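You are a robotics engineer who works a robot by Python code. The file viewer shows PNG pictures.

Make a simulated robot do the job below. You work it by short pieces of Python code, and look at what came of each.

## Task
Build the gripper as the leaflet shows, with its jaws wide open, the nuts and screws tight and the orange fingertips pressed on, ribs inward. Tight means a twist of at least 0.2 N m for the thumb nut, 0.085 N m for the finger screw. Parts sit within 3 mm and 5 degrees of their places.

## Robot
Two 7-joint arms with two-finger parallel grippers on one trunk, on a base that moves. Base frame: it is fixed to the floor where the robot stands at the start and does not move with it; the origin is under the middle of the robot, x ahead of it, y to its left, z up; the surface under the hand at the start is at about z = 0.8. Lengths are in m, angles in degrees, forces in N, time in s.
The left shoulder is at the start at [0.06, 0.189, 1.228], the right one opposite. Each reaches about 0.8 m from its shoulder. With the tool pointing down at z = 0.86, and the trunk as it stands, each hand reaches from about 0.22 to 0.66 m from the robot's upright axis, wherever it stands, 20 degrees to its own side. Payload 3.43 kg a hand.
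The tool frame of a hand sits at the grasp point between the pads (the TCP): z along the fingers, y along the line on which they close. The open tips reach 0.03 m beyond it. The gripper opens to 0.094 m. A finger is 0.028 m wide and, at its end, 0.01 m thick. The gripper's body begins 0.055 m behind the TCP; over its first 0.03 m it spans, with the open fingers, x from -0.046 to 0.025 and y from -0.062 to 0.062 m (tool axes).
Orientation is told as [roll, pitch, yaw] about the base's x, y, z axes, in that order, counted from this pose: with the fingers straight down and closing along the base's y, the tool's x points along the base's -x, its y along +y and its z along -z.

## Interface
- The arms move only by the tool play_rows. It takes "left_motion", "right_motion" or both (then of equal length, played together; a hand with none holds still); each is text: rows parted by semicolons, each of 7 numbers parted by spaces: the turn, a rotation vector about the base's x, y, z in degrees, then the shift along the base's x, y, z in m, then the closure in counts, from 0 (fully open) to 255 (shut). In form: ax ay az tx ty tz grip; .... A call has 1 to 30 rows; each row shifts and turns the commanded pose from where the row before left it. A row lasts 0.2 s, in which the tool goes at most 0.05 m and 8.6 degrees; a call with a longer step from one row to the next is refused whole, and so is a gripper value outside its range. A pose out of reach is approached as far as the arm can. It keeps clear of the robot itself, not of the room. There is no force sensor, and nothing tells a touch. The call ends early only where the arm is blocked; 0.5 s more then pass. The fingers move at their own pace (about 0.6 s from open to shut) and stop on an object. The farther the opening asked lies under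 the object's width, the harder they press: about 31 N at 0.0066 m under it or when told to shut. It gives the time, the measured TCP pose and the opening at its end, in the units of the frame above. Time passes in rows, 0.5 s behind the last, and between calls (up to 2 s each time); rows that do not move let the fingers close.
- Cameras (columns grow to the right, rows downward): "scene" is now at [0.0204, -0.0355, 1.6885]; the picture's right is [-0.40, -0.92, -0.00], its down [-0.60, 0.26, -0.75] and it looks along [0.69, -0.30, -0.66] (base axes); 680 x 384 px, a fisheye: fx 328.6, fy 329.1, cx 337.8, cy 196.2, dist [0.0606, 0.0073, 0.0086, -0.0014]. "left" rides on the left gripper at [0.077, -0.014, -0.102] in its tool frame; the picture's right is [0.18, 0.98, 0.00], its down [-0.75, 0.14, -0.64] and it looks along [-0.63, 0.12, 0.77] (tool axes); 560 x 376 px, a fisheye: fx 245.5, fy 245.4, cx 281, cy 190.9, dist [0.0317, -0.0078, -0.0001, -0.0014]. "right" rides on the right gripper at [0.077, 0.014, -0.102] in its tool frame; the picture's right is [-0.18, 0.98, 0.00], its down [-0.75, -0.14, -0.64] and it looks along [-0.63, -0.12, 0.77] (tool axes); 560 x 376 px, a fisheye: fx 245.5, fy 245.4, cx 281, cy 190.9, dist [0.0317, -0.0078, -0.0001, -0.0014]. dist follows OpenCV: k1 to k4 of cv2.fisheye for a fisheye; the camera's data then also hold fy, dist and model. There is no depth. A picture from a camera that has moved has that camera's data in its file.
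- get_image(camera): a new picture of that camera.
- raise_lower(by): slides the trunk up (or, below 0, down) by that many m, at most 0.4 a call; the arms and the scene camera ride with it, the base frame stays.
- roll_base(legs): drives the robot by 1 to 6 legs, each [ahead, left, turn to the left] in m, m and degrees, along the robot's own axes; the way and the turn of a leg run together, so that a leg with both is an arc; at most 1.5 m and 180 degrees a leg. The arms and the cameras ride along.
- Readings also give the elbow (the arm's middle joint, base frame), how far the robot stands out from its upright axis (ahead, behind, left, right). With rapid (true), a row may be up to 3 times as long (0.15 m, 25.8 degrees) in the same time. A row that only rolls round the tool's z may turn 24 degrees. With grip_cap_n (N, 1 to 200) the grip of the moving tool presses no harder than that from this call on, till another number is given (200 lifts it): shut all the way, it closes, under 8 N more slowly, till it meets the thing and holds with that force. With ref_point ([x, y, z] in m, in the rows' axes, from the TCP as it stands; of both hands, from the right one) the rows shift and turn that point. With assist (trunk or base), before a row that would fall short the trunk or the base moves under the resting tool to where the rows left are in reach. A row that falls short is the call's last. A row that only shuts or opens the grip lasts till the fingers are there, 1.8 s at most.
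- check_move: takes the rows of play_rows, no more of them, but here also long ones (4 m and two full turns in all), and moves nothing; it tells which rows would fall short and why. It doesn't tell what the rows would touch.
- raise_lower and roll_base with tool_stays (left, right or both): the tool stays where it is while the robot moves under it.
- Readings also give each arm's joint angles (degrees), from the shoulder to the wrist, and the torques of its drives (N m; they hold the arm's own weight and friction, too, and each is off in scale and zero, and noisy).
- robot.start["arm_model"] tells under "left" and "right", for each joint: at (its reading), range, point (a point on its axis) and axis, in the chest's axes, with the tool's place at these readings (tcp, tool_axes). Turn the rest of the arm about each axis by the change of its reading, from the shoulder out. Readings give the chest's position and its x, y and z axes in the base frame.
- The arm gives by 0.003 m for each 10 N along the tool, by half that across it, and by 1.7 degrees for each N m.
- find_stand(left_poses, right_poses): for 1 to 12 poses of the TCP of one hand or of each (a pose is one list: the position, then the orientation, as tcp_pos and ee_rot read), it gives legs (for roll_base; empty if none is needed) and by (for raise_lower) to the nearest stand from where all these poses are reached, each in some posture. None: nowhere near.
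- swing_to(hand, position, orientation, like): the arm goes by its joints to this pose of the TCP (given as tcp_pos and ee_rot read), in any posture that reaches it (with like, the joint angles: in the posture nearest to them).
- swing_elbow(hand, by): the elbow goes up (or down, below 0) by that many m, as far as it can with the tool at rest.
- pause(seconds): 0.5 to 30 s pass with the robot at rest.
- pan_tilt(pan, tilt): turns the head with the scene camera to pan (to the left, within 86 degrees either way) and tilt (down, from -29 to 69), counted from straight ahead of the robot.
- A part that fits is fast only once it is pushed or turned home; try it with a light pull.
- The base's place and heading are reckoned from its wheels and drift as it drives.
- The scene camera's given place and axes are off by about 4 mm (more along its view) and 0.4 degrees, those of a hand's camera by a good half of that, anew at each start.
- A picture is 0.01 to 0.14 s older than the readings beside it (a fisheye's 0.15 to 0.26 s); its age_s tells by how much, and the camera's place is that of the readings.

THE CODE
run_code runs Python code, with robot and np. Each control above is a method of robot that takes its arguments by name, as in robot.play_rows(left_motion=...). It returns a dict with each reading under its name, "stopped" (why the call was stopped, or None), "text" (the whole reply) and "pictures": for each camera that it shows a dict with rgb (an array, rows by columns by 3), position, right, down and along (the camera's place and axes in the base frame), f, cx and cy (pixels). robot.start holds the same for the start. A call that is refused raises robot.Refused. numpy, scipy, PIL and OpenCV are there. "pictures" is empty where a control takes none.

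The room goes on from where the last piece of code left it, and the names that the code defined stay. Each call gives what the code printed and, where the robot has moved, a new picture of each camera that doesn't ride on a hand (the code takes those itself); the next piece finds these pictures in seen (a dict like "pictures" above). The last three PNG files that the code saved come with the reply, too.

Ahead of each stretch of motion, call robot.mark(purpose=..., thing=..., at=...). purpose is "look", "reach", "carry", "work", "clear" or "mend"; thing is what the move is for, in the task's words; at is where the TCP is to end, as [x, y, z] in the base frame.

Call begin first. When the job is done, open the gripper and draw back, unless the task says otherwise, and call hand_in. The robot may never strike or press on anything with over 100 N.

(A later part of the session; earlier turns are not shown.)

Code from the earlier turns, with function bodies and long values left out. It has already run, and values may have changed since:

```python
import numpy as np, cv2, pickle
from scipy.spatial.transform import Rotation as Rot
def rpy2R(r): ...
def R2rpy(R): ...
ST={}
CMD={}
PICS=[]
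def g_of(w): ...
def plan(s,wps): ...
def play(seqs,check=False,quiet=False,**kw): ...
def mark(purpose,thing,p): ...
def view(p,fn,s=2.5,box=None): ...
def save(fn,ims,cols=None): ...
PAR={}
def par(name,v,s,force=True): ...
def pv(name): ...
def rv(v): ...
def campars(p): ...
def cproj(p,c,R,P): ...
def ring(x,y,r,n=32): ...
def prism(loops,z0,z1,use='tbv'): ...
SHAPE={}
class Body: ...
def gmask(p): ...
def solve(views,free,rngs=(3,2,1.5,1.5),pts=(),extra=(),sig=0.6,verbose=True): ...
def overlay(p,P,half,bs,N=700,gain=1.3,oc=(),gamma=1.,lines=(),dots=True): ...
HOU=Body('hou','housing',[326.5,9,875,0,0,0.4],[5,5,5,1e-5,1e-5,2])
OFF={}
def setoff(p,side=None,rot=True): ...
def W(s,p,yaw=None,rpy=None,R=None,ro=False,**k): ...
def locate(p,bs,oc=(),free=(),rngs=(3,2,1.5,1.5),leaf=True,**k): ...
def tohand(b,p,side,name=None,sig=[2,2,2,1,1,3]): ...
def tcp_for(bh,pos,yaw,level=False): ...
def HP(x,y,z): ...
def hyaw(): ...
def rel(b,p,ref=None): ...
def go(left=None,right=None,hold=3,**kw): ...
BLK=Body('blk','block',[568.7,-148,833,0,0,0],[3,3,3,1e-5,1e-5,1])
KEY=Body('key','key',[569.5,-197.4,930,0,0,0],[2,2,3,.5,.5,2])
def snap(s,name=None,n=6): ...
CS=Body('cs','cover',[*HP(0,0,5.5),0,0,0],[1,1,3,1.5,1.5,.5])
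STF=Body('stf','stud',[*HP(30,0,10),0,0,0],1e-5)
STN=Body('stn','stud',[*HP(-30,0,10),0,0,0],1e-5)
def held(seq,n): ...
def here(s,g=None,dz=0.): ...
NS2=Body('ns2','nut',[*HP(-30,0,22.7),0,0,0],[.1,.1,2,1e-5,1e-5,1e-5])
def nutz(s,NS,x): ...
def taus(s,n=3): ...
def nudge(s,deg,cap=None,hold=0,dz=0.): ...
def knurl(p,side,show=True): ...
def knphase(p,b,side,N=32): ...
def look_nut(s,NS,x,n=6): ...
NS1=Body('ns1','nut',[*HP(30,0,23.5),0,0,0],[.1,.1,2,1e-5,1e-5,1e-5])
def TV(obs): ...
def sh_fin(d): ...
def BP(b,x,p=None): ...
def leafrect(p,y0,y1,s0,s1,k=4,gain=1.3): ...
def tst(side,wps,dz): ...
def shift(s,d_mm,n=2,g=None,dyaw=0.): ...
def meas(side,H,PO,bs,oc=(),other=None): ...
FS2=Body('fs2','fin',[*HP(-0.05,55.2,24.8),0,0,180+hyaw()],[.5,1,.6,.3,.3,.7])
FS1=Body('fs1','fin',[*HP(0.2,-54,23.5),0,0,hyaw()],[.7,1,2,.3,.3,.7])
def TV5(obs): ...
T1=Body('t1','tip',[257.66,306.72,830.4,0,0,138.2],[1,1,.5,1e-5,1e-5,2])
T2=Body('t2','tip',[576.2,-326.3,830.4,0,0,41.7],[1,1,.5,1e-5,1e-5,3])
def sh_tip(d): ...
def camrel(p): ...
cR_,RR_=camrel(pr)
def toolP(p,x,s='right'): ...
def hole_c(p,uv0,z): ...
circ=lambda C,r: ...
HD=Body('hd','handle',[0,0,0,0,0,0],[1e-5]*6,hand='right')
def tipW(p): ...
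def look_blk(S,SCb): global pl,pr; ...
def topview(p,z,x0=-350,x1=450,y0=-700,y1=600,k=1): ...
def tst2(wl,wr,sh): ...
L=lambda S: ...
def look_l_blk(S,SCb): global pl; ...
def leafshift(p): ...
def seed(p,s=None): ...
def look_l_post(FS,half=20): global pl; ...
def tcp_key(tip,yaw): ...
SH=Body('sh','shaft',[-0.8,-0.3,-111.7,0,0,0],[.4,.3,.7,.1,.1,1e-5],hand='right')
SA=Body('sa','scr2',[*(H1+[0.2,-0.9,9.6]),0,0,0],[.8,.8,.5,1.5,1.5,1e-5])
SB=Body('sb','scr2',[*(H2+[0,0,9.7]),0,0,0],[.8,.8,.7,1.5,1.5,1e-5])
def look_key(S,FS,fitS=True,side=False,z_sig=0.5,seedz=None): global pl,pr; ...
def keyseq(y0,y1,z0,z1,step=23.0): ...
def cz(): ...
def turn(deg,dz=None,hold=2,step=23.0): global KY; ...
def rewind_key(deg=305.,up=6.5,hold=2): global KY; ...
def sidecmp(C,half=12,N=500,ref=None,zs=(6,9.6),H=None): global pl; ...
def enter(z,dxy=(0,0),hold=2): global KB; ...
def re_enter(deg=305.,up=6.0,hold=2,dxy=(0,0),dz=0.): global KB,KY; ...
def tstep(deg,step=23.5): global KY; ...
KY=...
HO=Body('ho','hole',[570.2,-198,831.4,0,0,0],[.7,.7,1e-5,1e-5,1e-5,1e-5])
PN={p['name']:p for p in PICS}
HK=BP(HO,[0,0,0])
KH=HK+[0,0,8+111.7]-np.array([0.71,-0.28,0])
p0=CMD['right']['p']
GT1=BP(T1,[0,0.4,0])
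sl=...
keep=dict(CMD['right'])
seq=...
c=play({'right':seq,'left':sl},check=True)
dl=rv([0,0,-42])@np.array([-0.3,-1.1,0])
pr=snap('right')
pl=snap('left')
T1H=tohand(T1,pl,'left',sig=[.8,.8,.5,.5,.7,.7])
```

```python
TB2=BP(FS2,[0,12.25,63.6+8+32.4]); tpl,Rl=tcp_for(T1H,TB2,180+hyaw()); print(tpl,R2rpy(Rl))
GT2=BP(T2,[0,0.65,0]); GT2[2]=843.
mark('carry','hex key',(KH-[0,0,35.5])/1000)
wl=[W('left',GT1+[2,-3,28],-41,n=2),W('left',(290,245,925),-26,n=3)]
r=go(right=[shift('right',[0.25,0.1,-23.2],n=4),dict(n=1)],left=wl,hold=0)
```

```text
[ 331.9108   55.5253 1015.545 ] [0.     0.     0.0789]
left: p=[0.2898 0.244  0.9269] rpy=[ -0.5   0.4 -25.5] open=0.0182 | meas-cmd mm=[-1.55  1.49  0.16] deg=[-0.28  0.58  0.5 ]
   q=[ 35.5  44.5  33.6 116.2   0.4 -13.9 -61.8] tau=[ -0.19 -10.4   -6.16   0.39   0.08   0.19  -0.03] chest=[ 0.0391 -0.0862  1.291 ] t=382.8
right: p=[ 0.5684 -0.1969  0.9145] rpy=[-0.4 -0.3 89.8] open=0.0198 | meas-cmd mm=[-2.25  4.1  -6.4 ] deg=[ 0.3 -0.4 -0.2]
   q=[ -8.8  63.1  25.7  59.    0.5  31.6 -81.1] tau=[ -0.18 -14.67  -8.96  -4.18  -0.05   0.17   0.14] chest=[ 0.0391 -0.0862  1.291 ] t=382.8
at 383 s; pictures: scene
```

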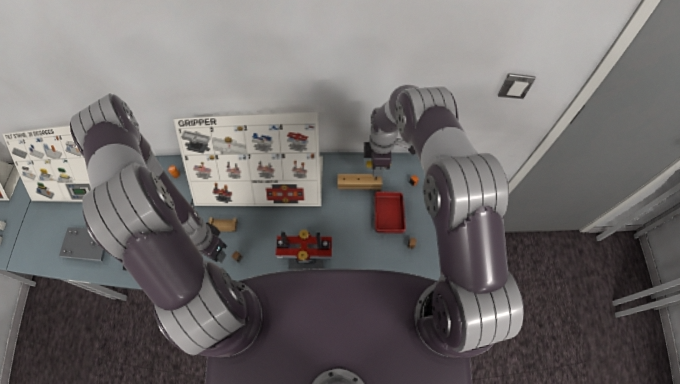

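```python
wr=[dict(g=g_of(0.040),n=1),dict(d=[0,0,0.055],n=3),W('right',(574,-290,965),68,n=3,g=g_of(0.032)),W('right',GT2+[0,-1,70],44,n=3),W('right',GT2+[0,0,30],41.5,n=2)]
wl=[dict(n=1),W('left',(335,150,1005),-8,n=4),W('left',tpl+[2,22,10],0,n=3),W('left',tpl,0,n=3)]
c=go(left=wl,right=wr,check=True)
if 'every row' in c['text']:
    mark('carry','orange fingertip',tpl/1000)
    r=go(left=wl,right=wr,hold=3)
    pr=snap('right'); pl=snap('left'); seed(pr); seed(pl); pl['margin']=0.; pr['margin']=0.5
    locate(pr,[T2,BLK],[KEY],rngs=(4,3,2,1.5,1.2)); setoff(pr); print('tip2 in hand',tohand(T2,pr,'right',name='tmp') and pv('Btmp'))
    locate(pl,[HOU,CS,FS1,FS2,NS1,NS2],[STF,STN,T1H,SA,SB],rngs=(3,2,1.5,1.2)); setoff(pl)
    view(pr,'b.png'); view(pl,'c.png')
    save('a.png',[overlay(pl,BP(FS2,[0,11,65]),35,[T1H,FS2],800,gain=2),overlay(pr,BP(T2,[0,0,-15]),35,[T2],800,gain=1.4)])
```

```text
every row is in reach
left: p=[0.3329 0.0538 1.0136] rpy=[-0.4  0.2  0.5] open=0.0182 | meas-cmd mm=[-0.36  0.75 -3.68] deg=[-0.4  0.2  0.5]
   q=[-11.6  29.9  24.2 130.6  -5.5  -4.8  17.1] tau=[ -0.61 -10.02  -6.14  -0.48   0.09   0.19  -0.05] chest=[ 0.0389 -0.0867  1.2925] t=386.9
right: p=[ 0.5774 -0.3242  0.8718] rpy=[-0.4 -0.3 41.5] open=0.0313 | meas-cmd mm=[-0.05  3.89 -6.39] deg=[-0.1  -0.49 -0.  ]
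   q=[  6.3  72.   23.7  52.3   0.2  31.4 -47.6] tau=[ -0.25 -14.94  -8.38  -3.9    0.02   0.16   0.1 ] chest=[ 0.0389 -0.0867  1.2925] t=386.9
right178/t2 n=113 med=0.15 | right178/blk n=121 med=0.14
right true [ 575.75 -324.15  871.34] [-0.31 -0.31 41.47] true-cmd [-1.73  3.98 -6.85] [-0.02 -0.44 -0.03]
tip2 in hand [ -0.8196  -1.2122 -40.5025   0.3052   0.3146  -0.011 ]
left179/hou n=197 med=0.36 | left179/cs n=462 med=0.20 | left179/fs1 n=204 med=0.26 | left179/fs2 n=151 med=0.34 | left179/ns1 n=67 med=0.18 | left179/ns2 n=82 med=0.28
left true [ 331.01   54.46 1017.27] [-0.47  0.17  0.49] true-cmd [-2.28  1.45 -0.01] [-0.47  0.16  0.49]
at 387 s; pictures: scene, b.png, c.png, a.png
```

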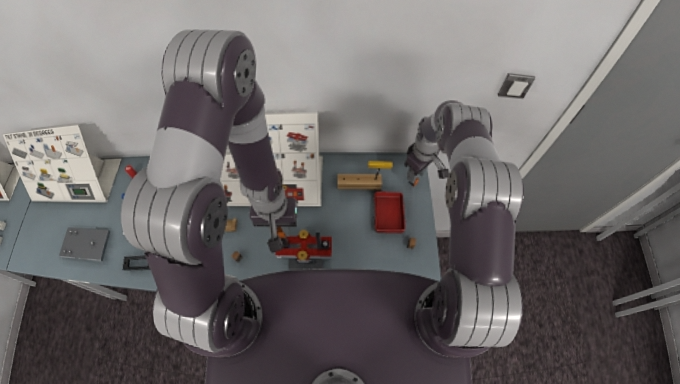

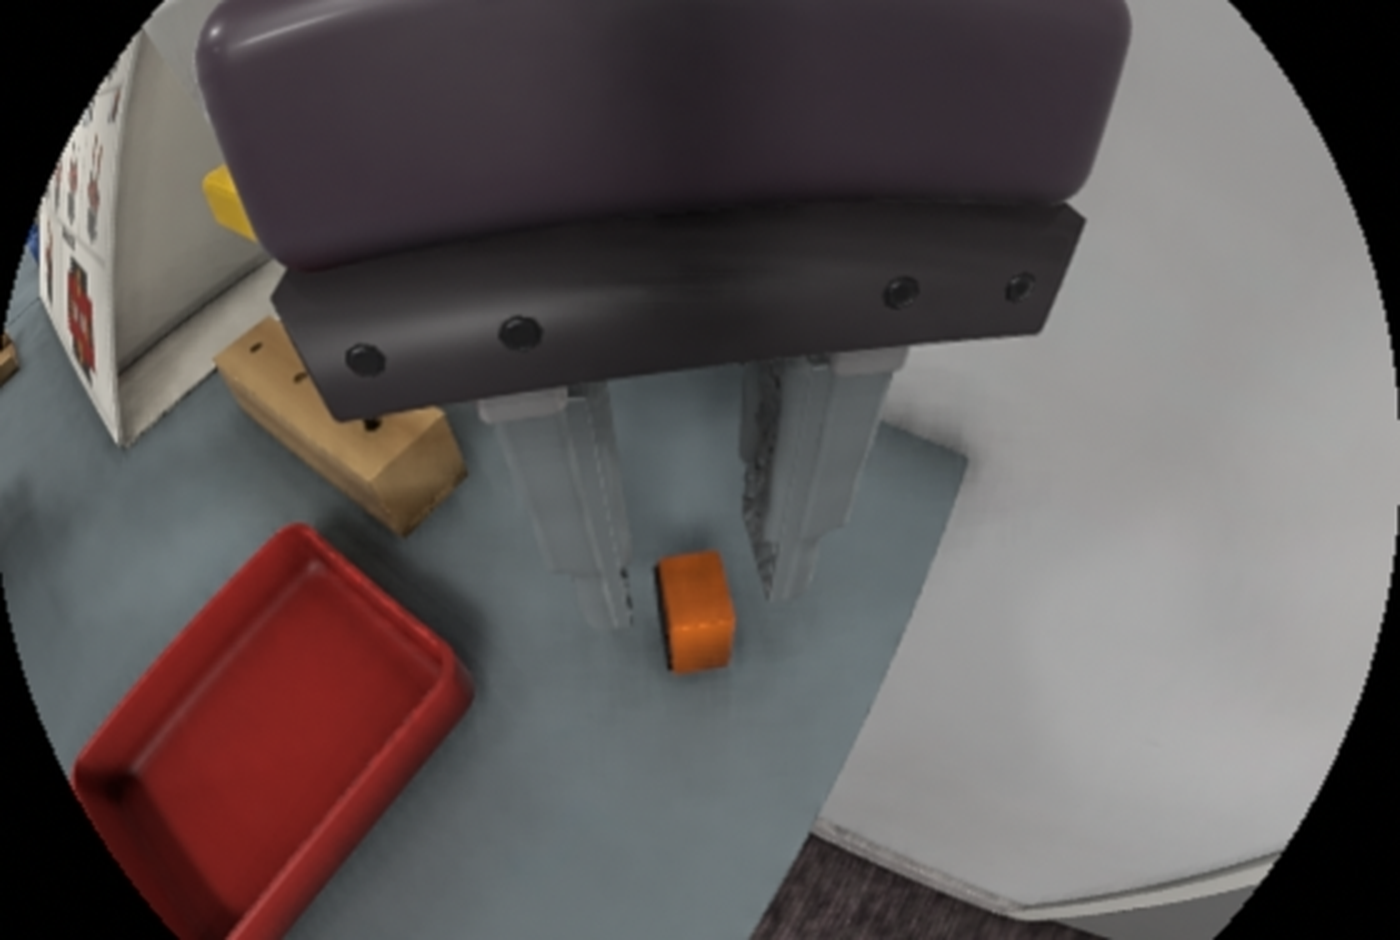

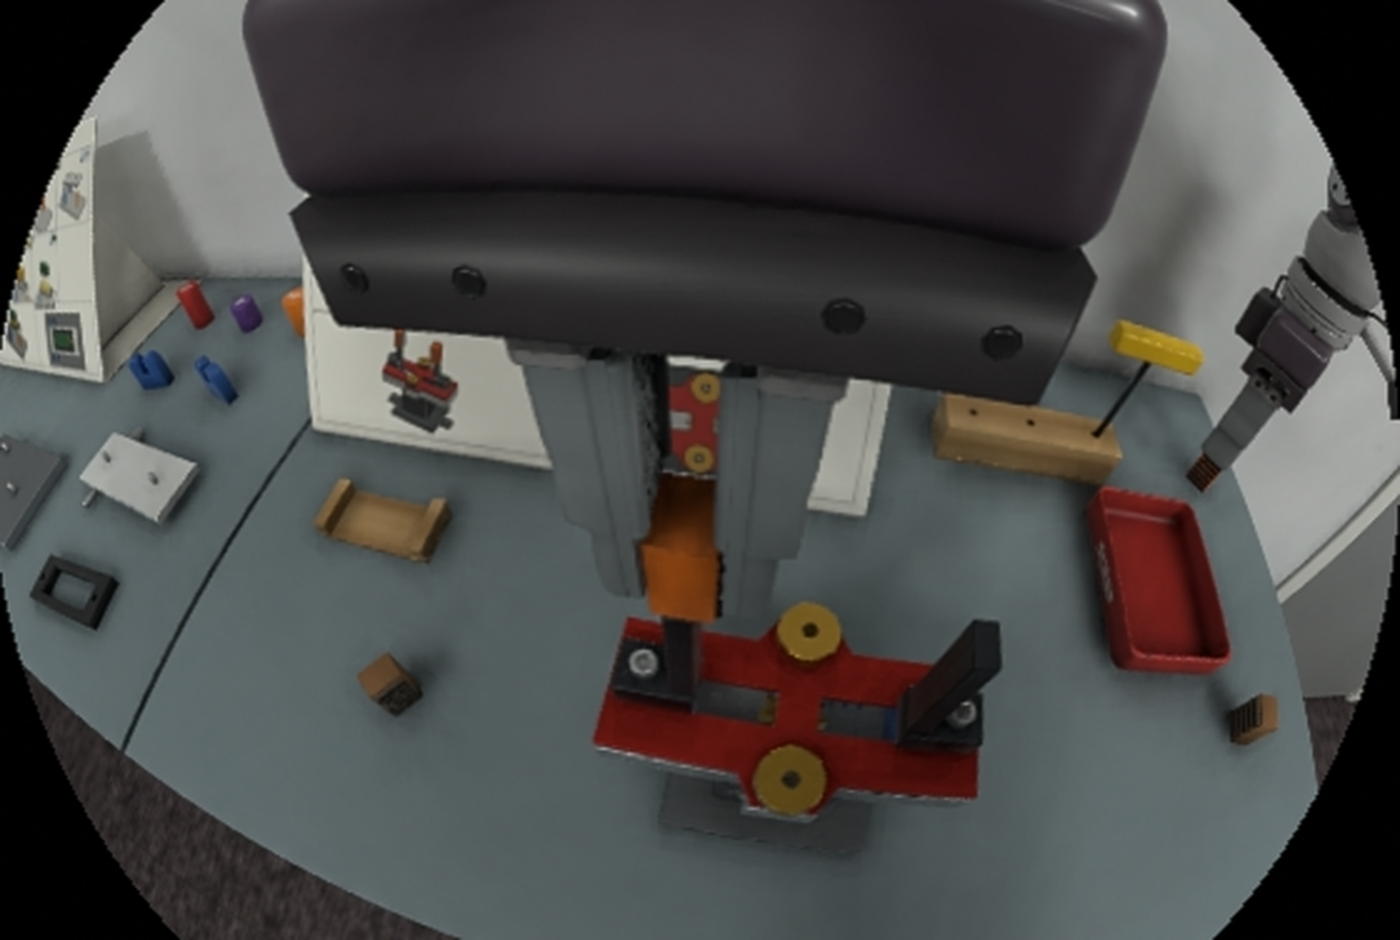

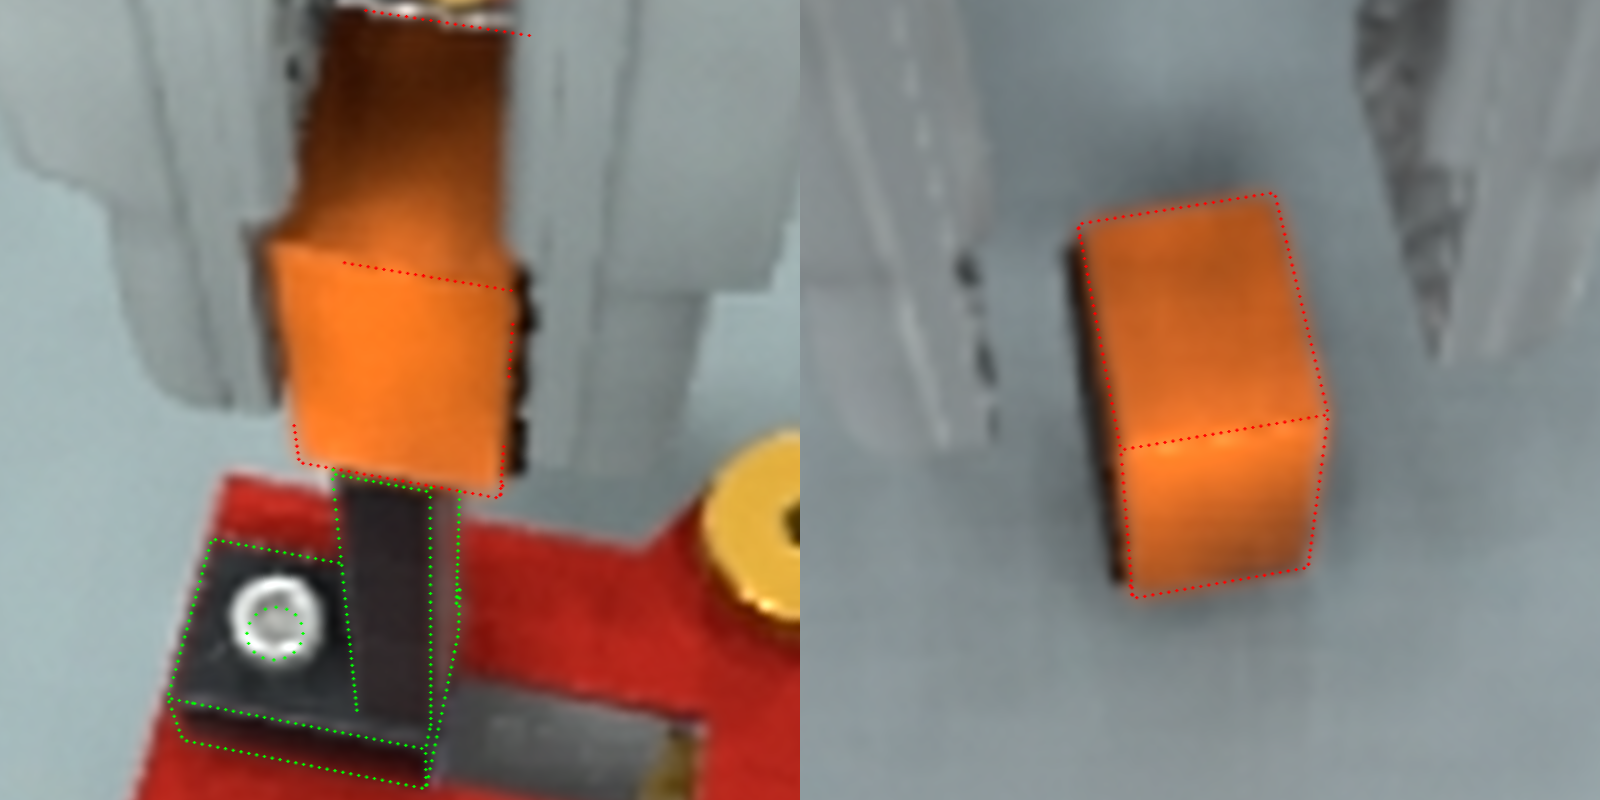

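```python
PN={p['name']:p for p in PICS}
for n in('Bfs1','Bfs2'): PAR[n]['m'][:]=pv(n); PAR[n]['m'][2]=HP(0,0,24.85)[2]; PAR[n]['s'][:]=[.5,.7,.1,.4,.4,.7]
n='B'+T1H.name; PAR[n]['m'][:]=[-0.45,0.45,-11.0,0.15,-0.1,-180]; PAR[n]['s'][:]=[.3,.25,.4,.3,.3,.4]
vs=[(pl,[HOU,CS,FS1,FS2,NS1,NS2,T1H],[SA,SB])]+[(PN[k],[HOU,CS,FS1,FS2,BLK],[NS1,NS2,SA,SB,HD,SH]) for k in('right174','right176')]
res=solve(vs,['Bfs1','Bfs2',n]+[campars(v[0])[1] for v in vs],rngs=(2,1.5,1.2,1.0)); setoff(pl)
for b in(FS1,FS2): print(b.name,np.round(rel(b,pl),2),np.round(PAR['B'+b.name]['sd'],2))
print(pv(n))
def tiprel(TH,FS,p):
    t,R=TH.pose(p); t0,R0=FS.pose(p); bot=R0.T@(t+R@np.array([0,0,-32.4])-t0); Rl=R0.T@R; rvv=Rot.from_matrix(Rl).as_rotvec(degrees=True)
    e=bot-[0,12.25,63.6]; print(' tip bottom - blade top (finger axes)',np.round(e,2),'rot',np.round(rvv,2)); return R0@e,R0@rvv
e,er=tiprel(T1H,FS2,pl); print(e,er)
save('a.png',[overlay(pl,BP(FS2,[0,11,60]),30,[T1H,FS2],700,gain=2),overlay(pl,BP(FS1,[0,11,35]),45,[FS1],700,gain=2),overlay(PN['right176'],HP(0,0,50),75,[FS1,FS2],700,gain=1.6)])
```

```text
left179/hou n=197 med=0.33 | left179/cs n=460 med=0.21 | left179/fs1 n=204 med=0.23 | left179/fs2 n=153 med=0.27 | left179/ns1 n=67 med=0.19 | left179/ns2 n=82 med=0.24 | left179/t1H n=64 med=0.21 | right174/hou n=126 med=0.25 | right174/cs n=202 med=0.24 | right174/fs1 n=163 med=0.25 | right174/fs2 n=72 med=0.09 | right174/blk n=77 med=0.12 | right176/hou n=134 med=0.28 | right176/cs n=199 med=0.20 | right176/fs1 n=165 med=0.21 | right176/fs2 n=83 med=0.11 | right176/blk n=78 med=0.13
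left true [ 331.21   54.36 1017.12] [-0.44  0.21  0.49] true-cmd [-2.07  1.35 -0.16] [-0.44  0.21  0.49]
fs1 [ -0.31 -54.86  24.83   0.05   0.14  -1.21] [0.16 0.15 0.09 0.15 0.19 0.45]
fs2 [   1.09   55.46   24.83   -0.06    0.16 -179.57] [0.12 0.16 0.1  0.21 0.22 0.42]
[  -0.4074    0.5056  -10.9123    0.2679   -0.1284 -180.0007]
 tip bottom - blade top (finger axes) [0.65 0.79 9.58] rot [0.11 0.08 0.09]
[-0.6191 -0.7812  9.5815] [-0.1063 -0.0786  0.0906]
at 387 s; pictures: none, as the robot has not moved
```

```python
dr=rv([0,0,41.5])@np.array([-0.7,-0.7,0])
mark('carry','orange fingertip',(tpl-[0,0,7])/1000)
r=go(left=[shift('left',[0.5,0.7,-4],n=1),shift('left',[0,0,-4.2],n=2)],right=[shift('right',dr+[0,0,-12],n=1),shift('right',[0,0,-17.3],n=2)],hold=3)
def look_tip(s,TH,FS,fitH=False,extra=()):
    p=snap(s); seed(p); p['margin']=0.
    locate(p,[HOU,CS,FS1,FS2,NS1,NS2],[STF,STN,TH,SA,SB]+list(extra),rngs=(2,1.5,1.2),verbose=False)
    n='B'+TH.name; m='B'+FS.name
    PAR[m]['m'][:]=pv(m); PAR[m]['s'][:]=[.3,.6,.05,.15,.15,.3]; PAR[n]['m'][:]=pv(n); PAR[n]['s'][:]=[.15,.15,2.0 if fitH else .15,.2,.3,.2]
    solve([(p,[FS,TH],[SA,SB]+list(extra))],[n,m],rngs=(3,2,1.5,1.2) if fitH else (1.5,1.2),verbose=False); setoff(p)
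    e,er=tiprel(TH,FS,p); print(' in hand',np.round(pv(n),2),'finger',np.round(rel(FS,p),2),'tau',ST[s]['tau'])
    t,_=TH.pose(p); C=t-[0,0,30]
    save('a.png',[overlay(p,C,32,[TH,FS],750,gain=2),overlay(p,C,32,[],750,gain=2)]); return p,e,er
pl,e,er=look_tip('left',T1H,FS2); print(e)
pr=snap('right'); seed(pr); pr['margin']=0.5; locate(pr,[T2,BLK],[KEY],rngs=(3,2,1.5,1.2)); setoff(pr); print('tip2 in hand',tohand(T2,pr,'right',name='tmp') and pv('Btmp'))
```

```text
left: p=[0.3335 0.055  1.0083] rpy=[-0.4  0.2  0.5] open=0.0182 | meas-cmd mm=[-0.27  1.25 -0.78] deg=[-0.4  0.2  0.5]
   q=[-11.4  31.1  25.2 129.4  -4.3  -5.7  15.8] tau=[-0.34 -9.62 -6.51  0.02  0.04  0.13  0.  ] chest=[ 0.0389 -0.0868  1.2925] t=388.1
right: p=[ 0.5768 -0.328   0.8427] rpy=[-0.1 -0.3 41.4] open=0.0313 | meas-cmd mm=[-0.59  1.12 -6.19] deg=[ 0.12 -0.29 -0.1 ]
   q=[  6.4  78.3  21.9  47.7   0.2  31.5 -47.7] tau=[ -0.18 -15.53  -8.05  -3.78  -0.02   0.07   0.12] chest=[ 0.0389 -0.0868  1.2925] t=388.1
left true [ 332.13   56.42 1009.05] [-0.4   0.22  0.51] true-cmd [-1.65  2.71 -0.03] [-0.41  0.21  0.51]
 tip bottom - blade top (finger axes) [-0.35 -1.23  1.59] rot [0.08 0.01 0.09]
 in hand [  -0.37    0.49  -10.85    0.32   -0.07 -179.99] finger [   1.05   55.61   24.83   -0.01    0.15 -179.54] tau [-0.34 -9.62 -6.51  0.02  0.04  0.13  0.  ]
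[0.3457 1.2309 1.5879]
right181/t2 n=136 med=0.15 | right181/blk n=97 med=0.14
right true [ 576.13 -324.18  842.95] [-0.23 -0.33 41.55] true-cmd [-1.29  4.94 -5.94] [ 0.04 -0.4   0.05]
tip2 in hand [ -0.9359  -1.1048 -12.1058   0.2307   0.3257  -0.087 ]
at 388 s; pictures: scene, a.png
```

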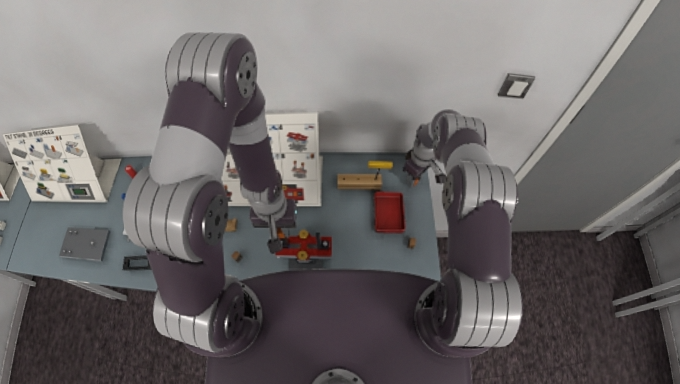

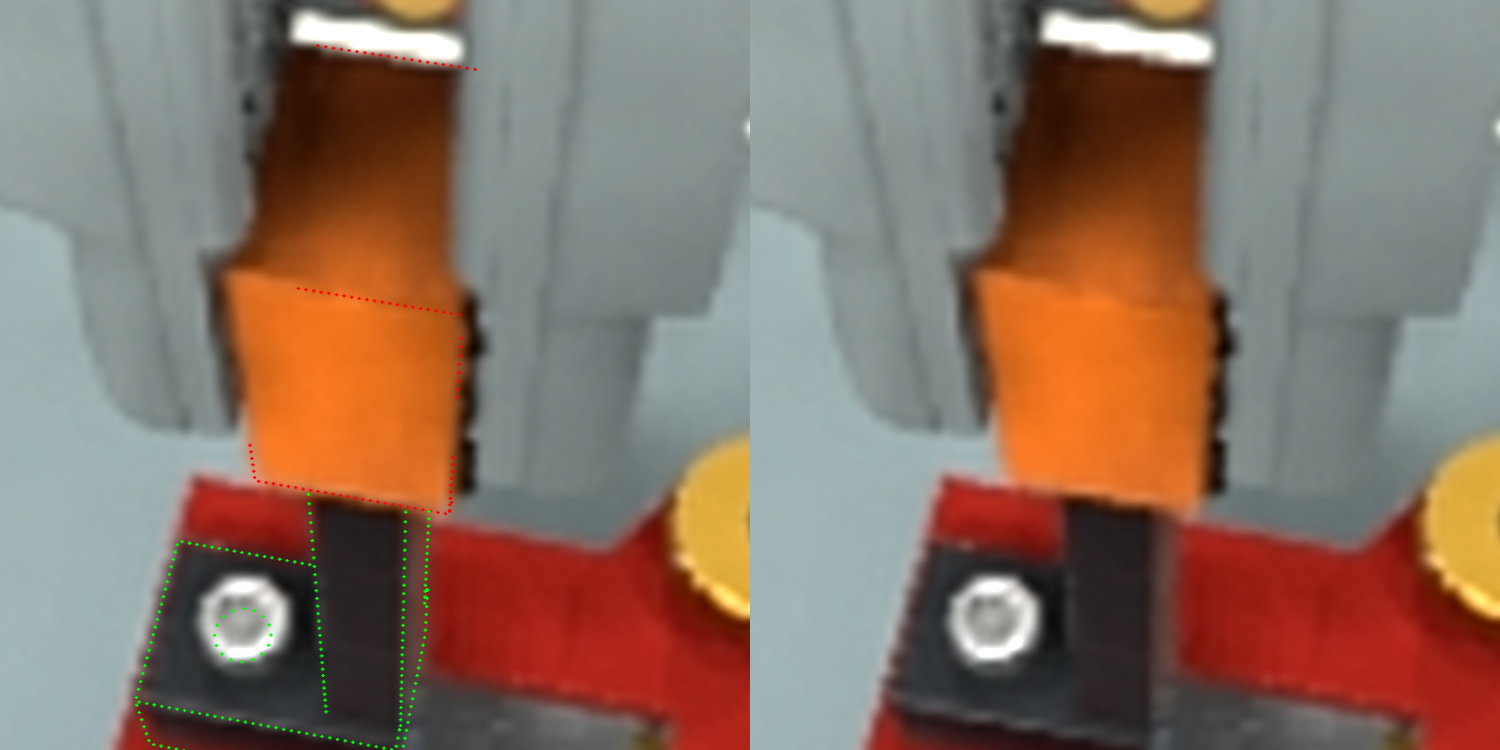

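```python
dr=rv([0,0,41.5])@np.array([-0.3,-0.4,0])
r=go(left=[shift('left',[-0.2,-0.85,-0.4],n=1)],right=[shift('right',dr+[0,0,-0.6],n=1),dict(g=255,n=1)],hold=3,grip_cap_n=200)
pl,e,er=look_tip('left',T1H,FS2); print(e)
pr=snap('right'); seed(pr); pr['margin']=0.; locate(pr,[BLK],[KEY],rngs=(2,1.5,1.2))
T2H=tohand(T2,pr,'right',sig=[.8,.8,.5,.4,.5,.6]); solve([(pr,[T2H],[])],['B'+T2H.name],rngs=(3,2,1.5,1.2)); print(pv('B'+T2H.name),PAR['B'+T2H.name]['sd'])
save('b.png',[overlay(pr,BP(T2,[0,0,-15]),35,[T2H],700,gain=1.5)])
```

```text
left: p=[0.3327 0.0538 1.0074] rpy=[-0.4  0.2  0.5] open=0.0182 | meas-cmd mm=[-0.88  0.95 -1.28] deg=[-0.4  0.2  0.5]
   q=[-11.5  31.2  25.3 129.5  -4.1  -5.9  15.7] tau=[-0.42 -9.5  -6.35 -0.02  0.04  0.09 -0.02] chest=[ 0.0389 -0.0868  1.2925] t=389.4
right: p=[ 0.5771 -0.3259  0.8419] rpy=[-0.1 -0.3 41.4] open=0.0178 | meas-cmd mm=[-0.35  3.7  -6.39] deg=[ 0.12 -0.29 -0.1 ]
   q=[  6.4  78.7  21.8  47.5   0.2  31.6 -47.7] tau=[ -0.14 -15.3   -8.11  -3.86   0.     0.09   0.13] chest=[ 0.0389 -0.0868  1.2925] t=389.4
left true [ 331.43   55.92 1008.39] [-0.39  0.26  0.47] true-cmd [-2.16  3.06 -0.29] [-0.39  0.26  0.47]
 tip bottom - blade top (finger axes) [ 0.38 -0.74  0.98] rot [ 0.04 -0.1   0.03]
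 in hand [  -0.35    0.49  -10.79    0.35   -0.03 -179.99] finger [   1.06   55.64   24.83    0.      0.13 -179.52] tau [-0.42 -9.5  -6.35 -0.02  0.04  0.09 -0.02]
[-0.3871  0.7387  0.984 ]
right183/blk n=101 med=0.15
right183/t2H n=69 med=0.16
[ -0.4945  -0.9192 -11.0158   0.2095   0.5394  -0.2012] [0.2457 0.1641 0.3702 0.3392 0.259  0.5185]
at 389 s; pictures: scene, a.png, b.png
```

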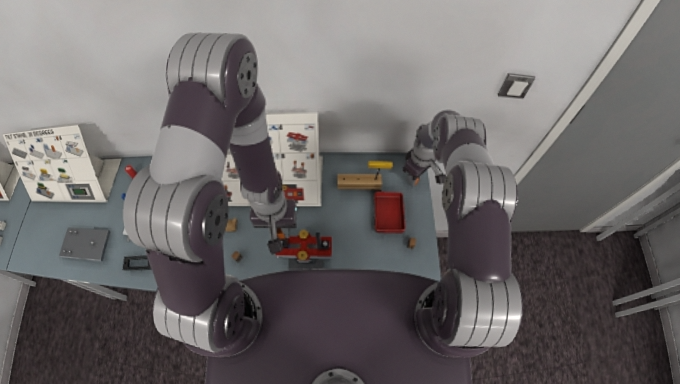

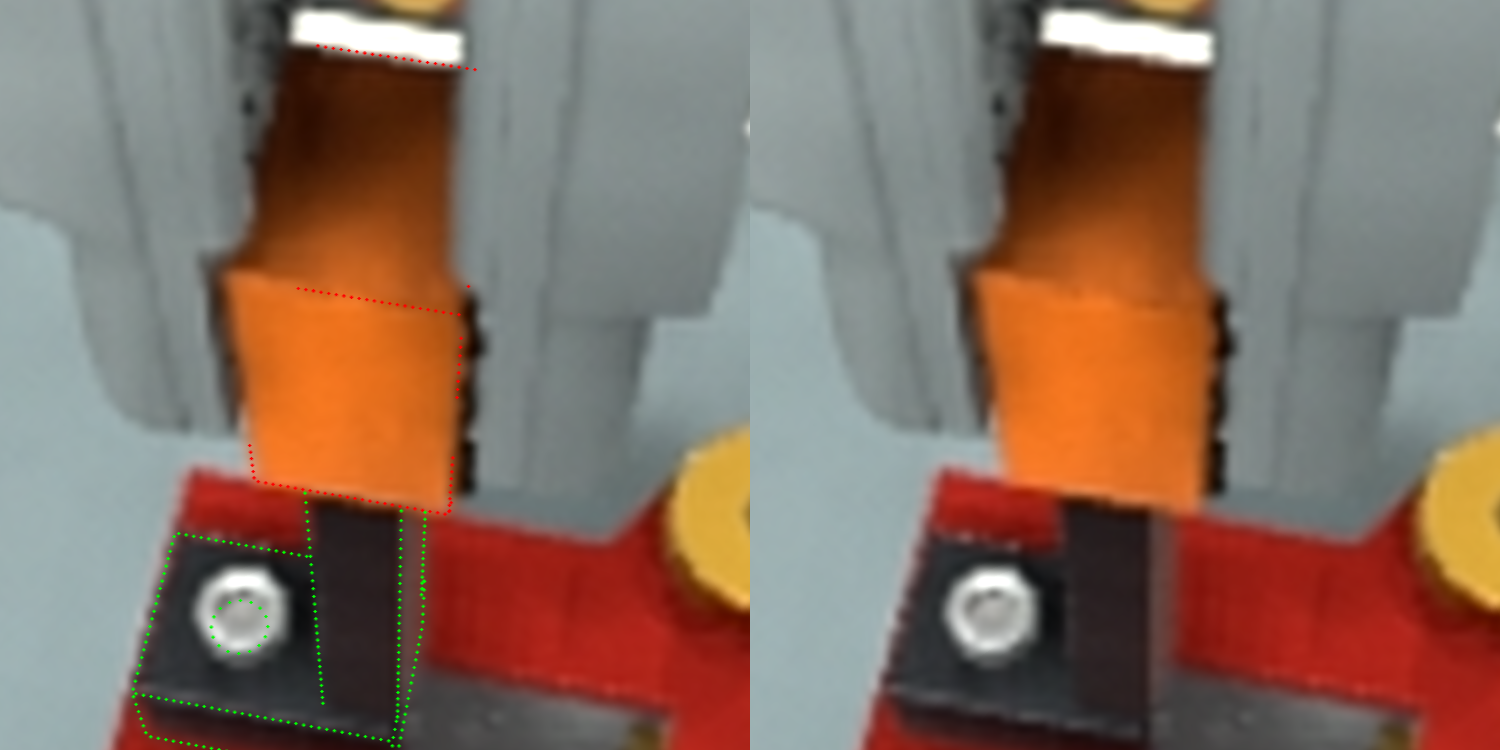

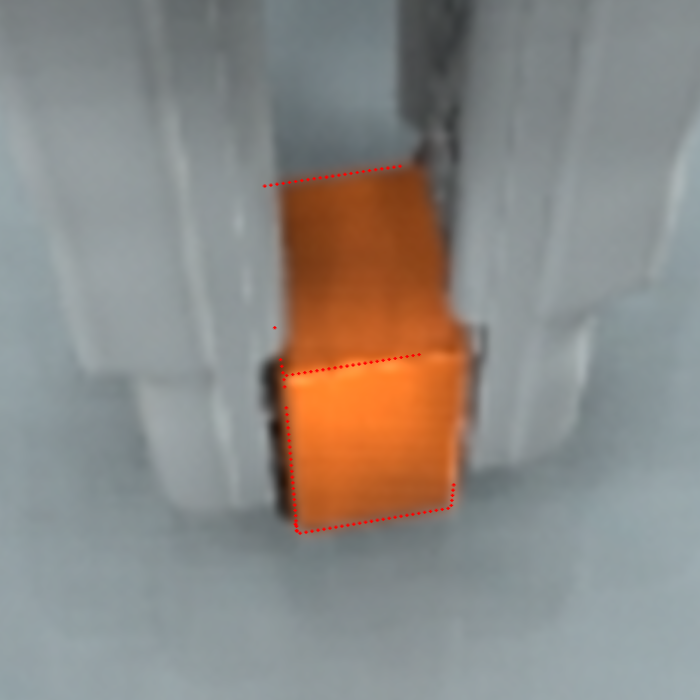

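```python
MR=gmask(pr); pts=np.array([BP(FS2,[x,y,z]) for x in(-12,12) for y in(3,22) for z in(20,62)])
out=[]
for x in range(380,521,20):
  for y in range(-260,-119,20):
    for z in(900,930,960,990,1010):
      for yaw in range(0,46,5):
        T=rpy2R([0,0,yaw]); c=np.array([x,y,z])+T@cR_; R=T@RR_
        if (((pts-c)@R)[:,2]<0).any(): continue
        uv=cproj(pr,c,R,pts); ok=(uv>5).all(1)&(uv[:,0]<554)&(uv[:,1]<370)&(np.hypot(*(uv-[281,191]).T)<264)
        ok[ok]&=MR[uv[ok,1].astype(int),uv[ok,0].astype(int)]==0
        d=pts.mean(0)-c
        if ok.all() and np.hypot(x-331,y-56)>215: out.append((x,y,z,yaw,np.linalg.norm(d),np.degrees(np.arctan2(-d[0],d[1])),np.degrees(np.arcsin(-d[2]/np.linalg.norm(d)))))
out=np.array(out); o=out[out[:,5]>14]; print(np.round(o[np.argsort(o[:,4])][:15]))
```

```text
[[ 460. -120.  990.   45.  275.   17.   33.]
 [ 460. -120. 1010.   40.  281.   16.   37.]
 [ 460. -120. 1010.   45.  286.   17.   36.]
 [ 460. -140.  990.   45.  291.   15.   31.]
 [ 480. -120. 1010.   45.  291.   21.   36.]
 [ 460. -140. 1010.   40.  297.   15.   35.]
 [ 460. -140. 1010.   45.  302.   15.   34.]
 [ 480. -140. 1010.   45.  307.   20.   34.]
 [ 460. -160.  990.   45.  308.   14.   29.]
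 [ 460. -160. 1010.   45.  318.   14.   32.]]
at 389 s; pictures: none, as the robot has not moved
```

```python
OFF['right']=(np.array([-1.3,4.5,-5.0]),OFF['right'][1])
wl=[shift('left',[0.25,-0.7,-0.2],n=1),dict(n=1),shift('left',[0,0,-4.6],n=3)]
wr=[W('right',GT2+[-3,-1,32],41.5,n=2),W('right',(500,-280,955),42,n=3),W('right',(460,-140,995),43,n=5)]
c=go(left=wl,right=wr,check=True)
def side_tip(s,TH,FS,fn='b.png',extra=()):
    p=snap(s); seed(p); locate(p,[HOU,CS,FS1,FS2,NS1,NS2],[STF,STN,TH,SA,SB]+list(extra),rngs=(3,2,1.5,1.2),verbose=False); setoff(p)
    t,_=TH.pose(p); C=t-[0,0,35]
    save(fn,[overlay(p,C,42,[TH,FS],750,gain=1.7),overlay(p,C,42,[],750,gain=1.7)]); return p
if 'every row' in c['text']:
    mark('work','orange fingertip',(tpl-[0,0,36])/1000)
    r=go(left=wl,right=wr,hold=3)
    pl,e,er=look_tip('left',T1H,FS2,fitH=True); print(e)
    pr=side_tip('right',T1H,FS2)
```

```text
every row is in reach
left: p=[0.3337 0.0531 1.0028] rpy=[-0.4  0.2  0.5] open=0.0182 | meas-cmd mm=[-0.13  0.97 -1.08] deg=[-0.4  0.2  0.5]
   q=[-11.8  32.   25.7 128.7  -3.8  -6.4  15.7] tau=[ -0.35 -10.03  -6.36   0.14  -0.03   0.08   0.02] chest=[ 0.038  -0.086   1.2924] t=392.2
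right: p=[ 0.4606 -0.1411  0.9929] rpy=[-0.2 -0.3 42.7] open=0.0178 | meas-cmd mm=[-0.75  3.42 -7.1 ] deg=[ 0.06 -0.36 -0.3 ]
   q=[-20.1  34.5  37.4  86.5   0.   21.2 -22.2] tau=[ -0.38 -11.76  -7.66  -3.2   -0.03   0.03   0.14] chest=[ 0.038  -0.086   1.2924] t=392.2
left true [ 331.61   55.1  1003.95] [-0.42  0.25  0.48] true-cmd [-2.23  2.94  0.07] [-0.42  0.24  0.48]
 tip bottom - blade top (finger axes) [ 0.18 -0.36 -3.18] rot [ 0.08 -0.2   0.02]
 in hand [  -0.4     0.45  -10.52    0.36    0.07 -179.99] finger [   0.96   55.17   24.83    0.02    0.11 -179.5 ] tau [ -0.35 -10.03  -6.36   0.14  -0.03   0.08   0.02]
[-0.1875  0.3567 -3.1797]
right true [ 458.89 -140.02  995.58] [-0.1  -0.31 42.66] true-cmd [-2.41  4.48 -4.42] [ 0.14 -0.29 -0.34]
at 392 s; pictures: scene, a.png, b.png
```

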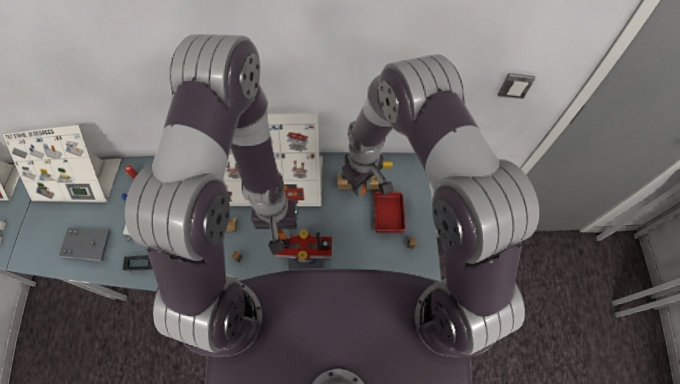

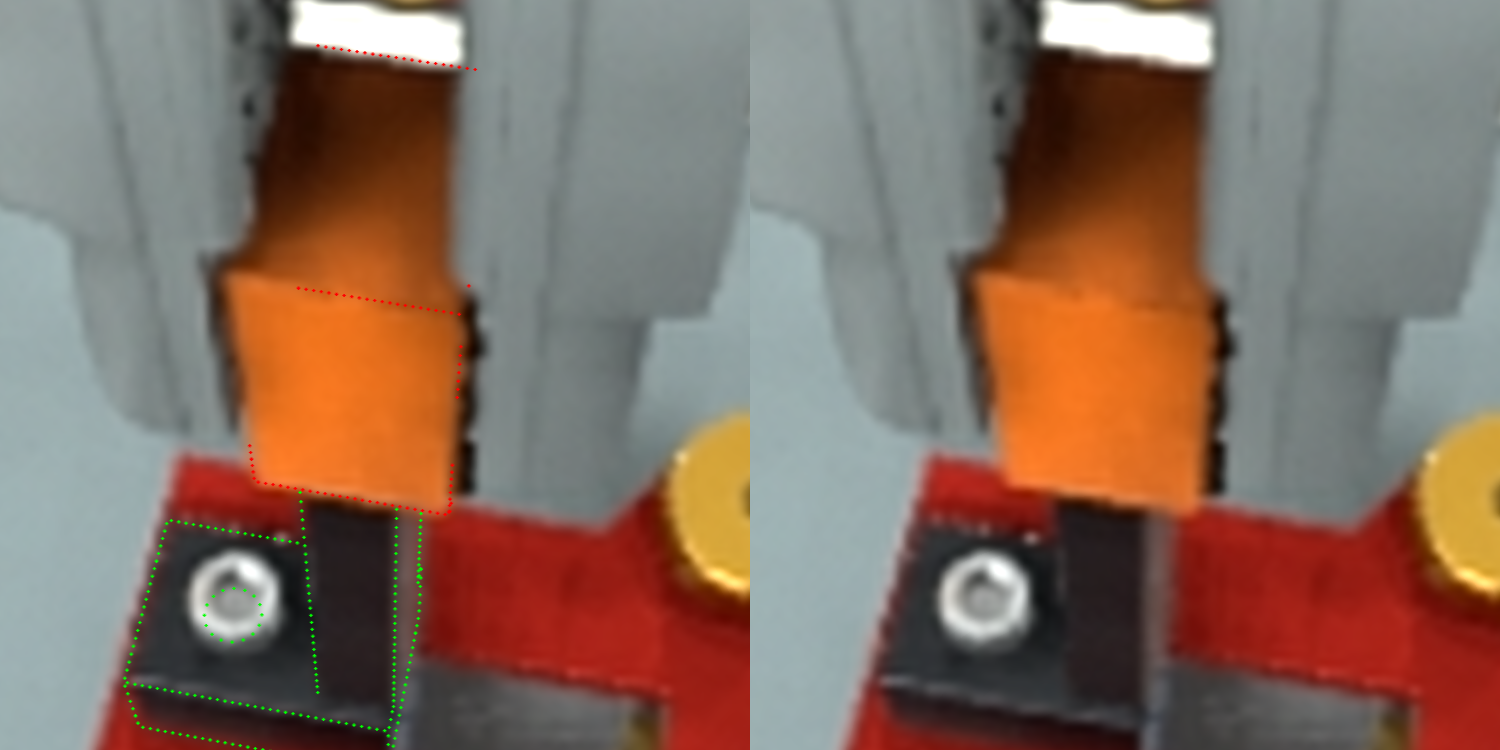

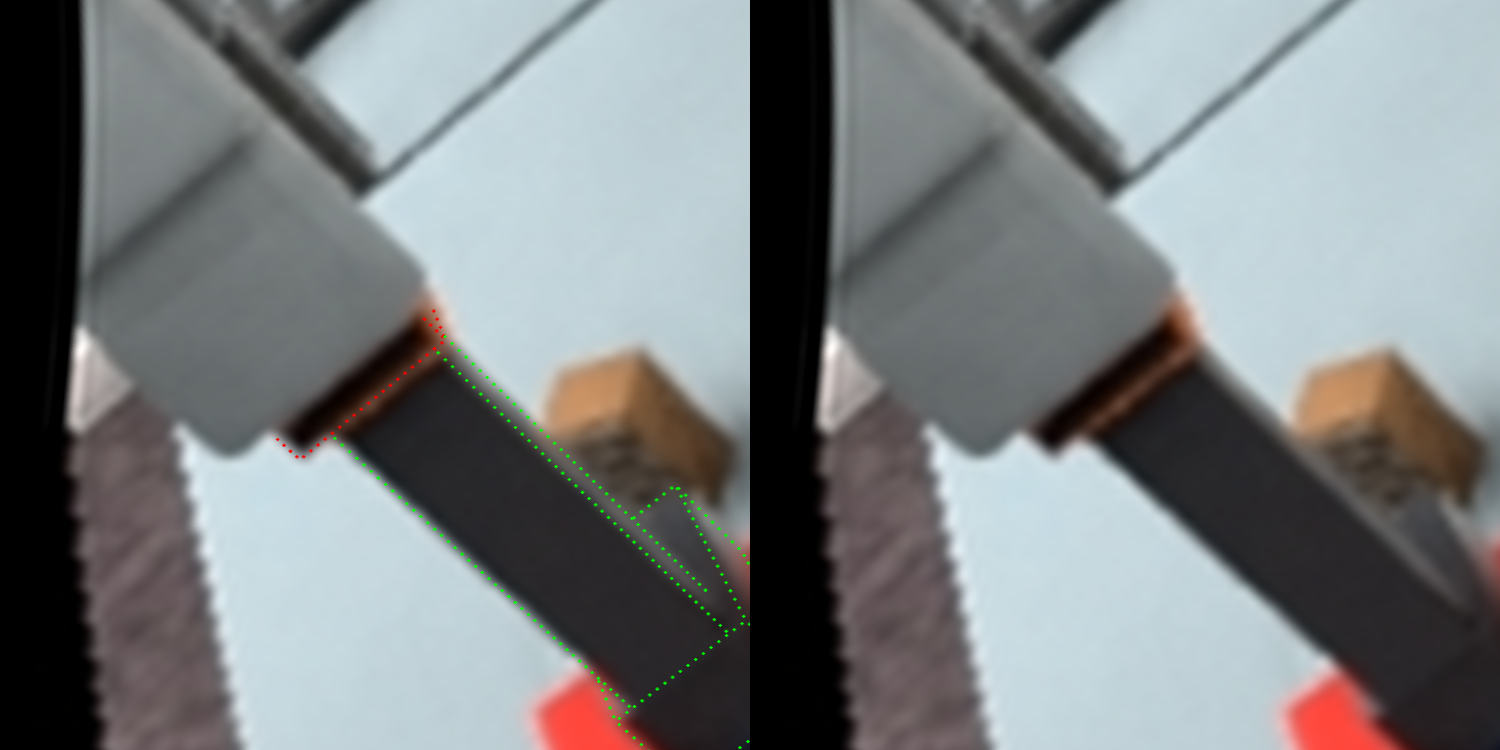

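```python
r=go(left=[shift('left',[0.1,0.0,-21],n=5)],hold=3)
pl,e,er=look_tip('left',T1H,FS2,fitH=True); print(e)
pr=side_tip('right',T1H,FS2)
```

```text
left: p=[0.3325 0.0529 0.9833] rpy=[-0.4  0.2  0.5] open=0.0182 | meas-cmd mm=[-1.48  0.7   0.42] deg=[-0.4  0.2  0.5]
   q=[-11.7  35.5  27.4 126.   -2.7  -8.9  14.5] tau=[-0.33 -8.48 -5.4  -0.24  0.09 -0.04 -0.05] chest=[ 0.0379 -0.0868  1.2909] t=393.9
left true [331.62  55.16 984.91] [-0.39  0.21  0.6 ] true-cmd [-2.31  3.    2.03] [-0.39  0.21  0.6 ]
 tip bottom - blade top (finger axes) [  0.2   -0.24 -22.21] rot [-0.01 -0.2   0.14]
 in hand [  -0.46    0.47  -10.5     0.41    0.08 -180.01] finger [   1.03   55.39   24.83    0.01    0.09 -179.51] tau [-0.33 -8.48 -5.4  -0.24  0.09 -0.04 -0.05]
[ -0.2407   0.2463 -22.2094]
right true [ 458.62 -139.62  994.64] [-0.09 -0.33 42.69] true-cmd [-2.68  4.88 -5.36] [ 0.16 -0.3  -0.31]
at 394 s; pictures: scene, a.png, b.png
```

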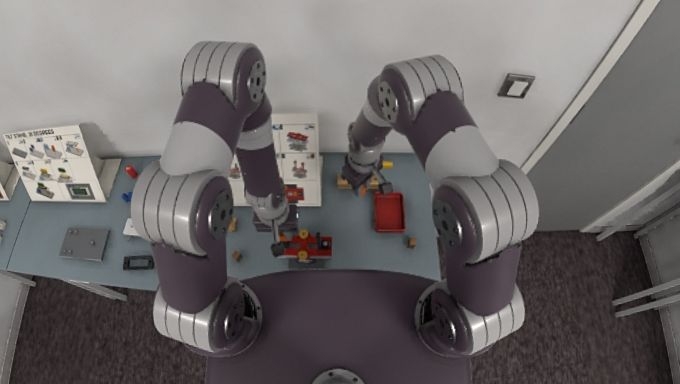

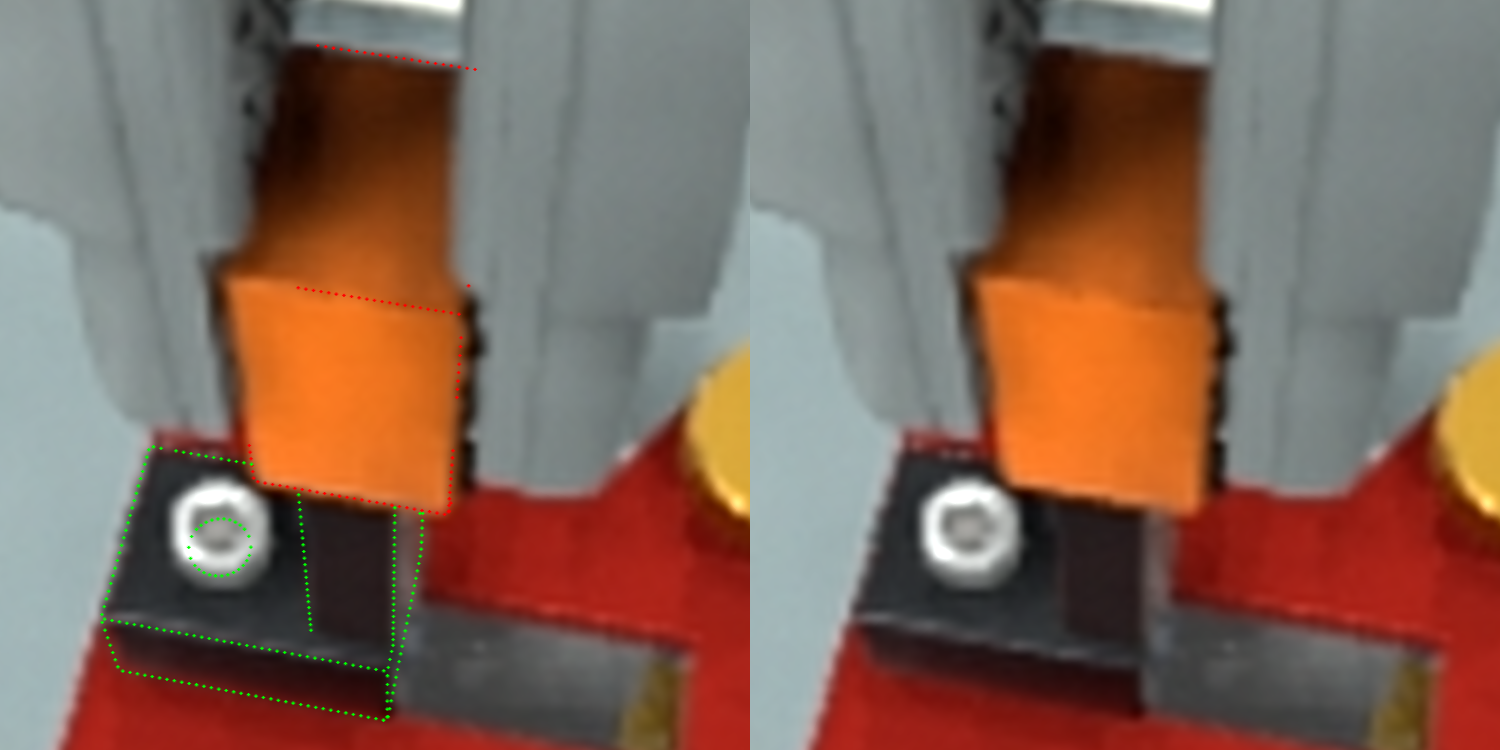

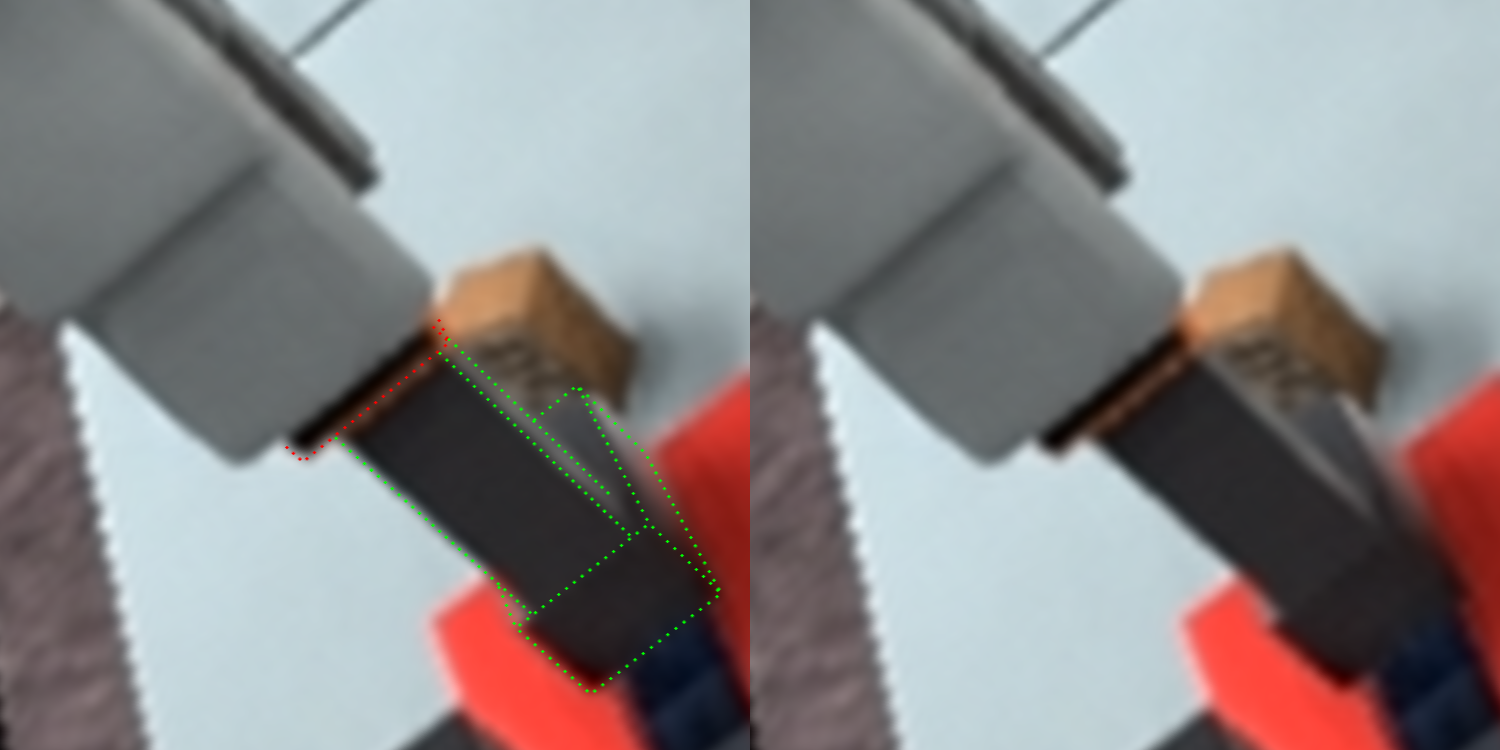

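```python
r=go(left=[shift('left',[0,0,-7],n=3)],hold=2)
pl,e,er=look_tip('left',T1H,FS2,fitH=True); print(e)
```

```text
left: p=[0.3328 0.0525 0.9773] rpy=[-0.4  0.2  0.5] open=0.0182 | meas-cmd mm=[-1.16  0.31  1.42] deg=[-0.4  0.2  0.5]
   q=[-11.7  36.7  27.9 125.1  -2.4  -9.7  14.2] tau=[-0.4  -7.55 -4.93 -0.31  0.12 -0.02 -0.08] chest=[ 0.038  -0.0869  1.2909] t=395.0
left true [331.52  55.11 978.4 ] [-0.36  0.18  0.57] true-cmd [-2.41  2.95  2.52] [-0.36  0.18  0.57]
 tip bottom - blade top (finger axes) [  0.27  -0.22 -28.72] rot [-0.07 -0.13  0.12]
 in hand [  -0.5     0.45  -10.5     0.43   -0.   -180.01] finger [   1.04   55.37   24.83    0.      0.05 -179.52] tau [-0.4  -7.55 -4.93 -0.31  0.12 -0.02 -0.08]
[ -0.2934   0.2184 -28.7207]
at 395 s; pictures: scene, a.png
```

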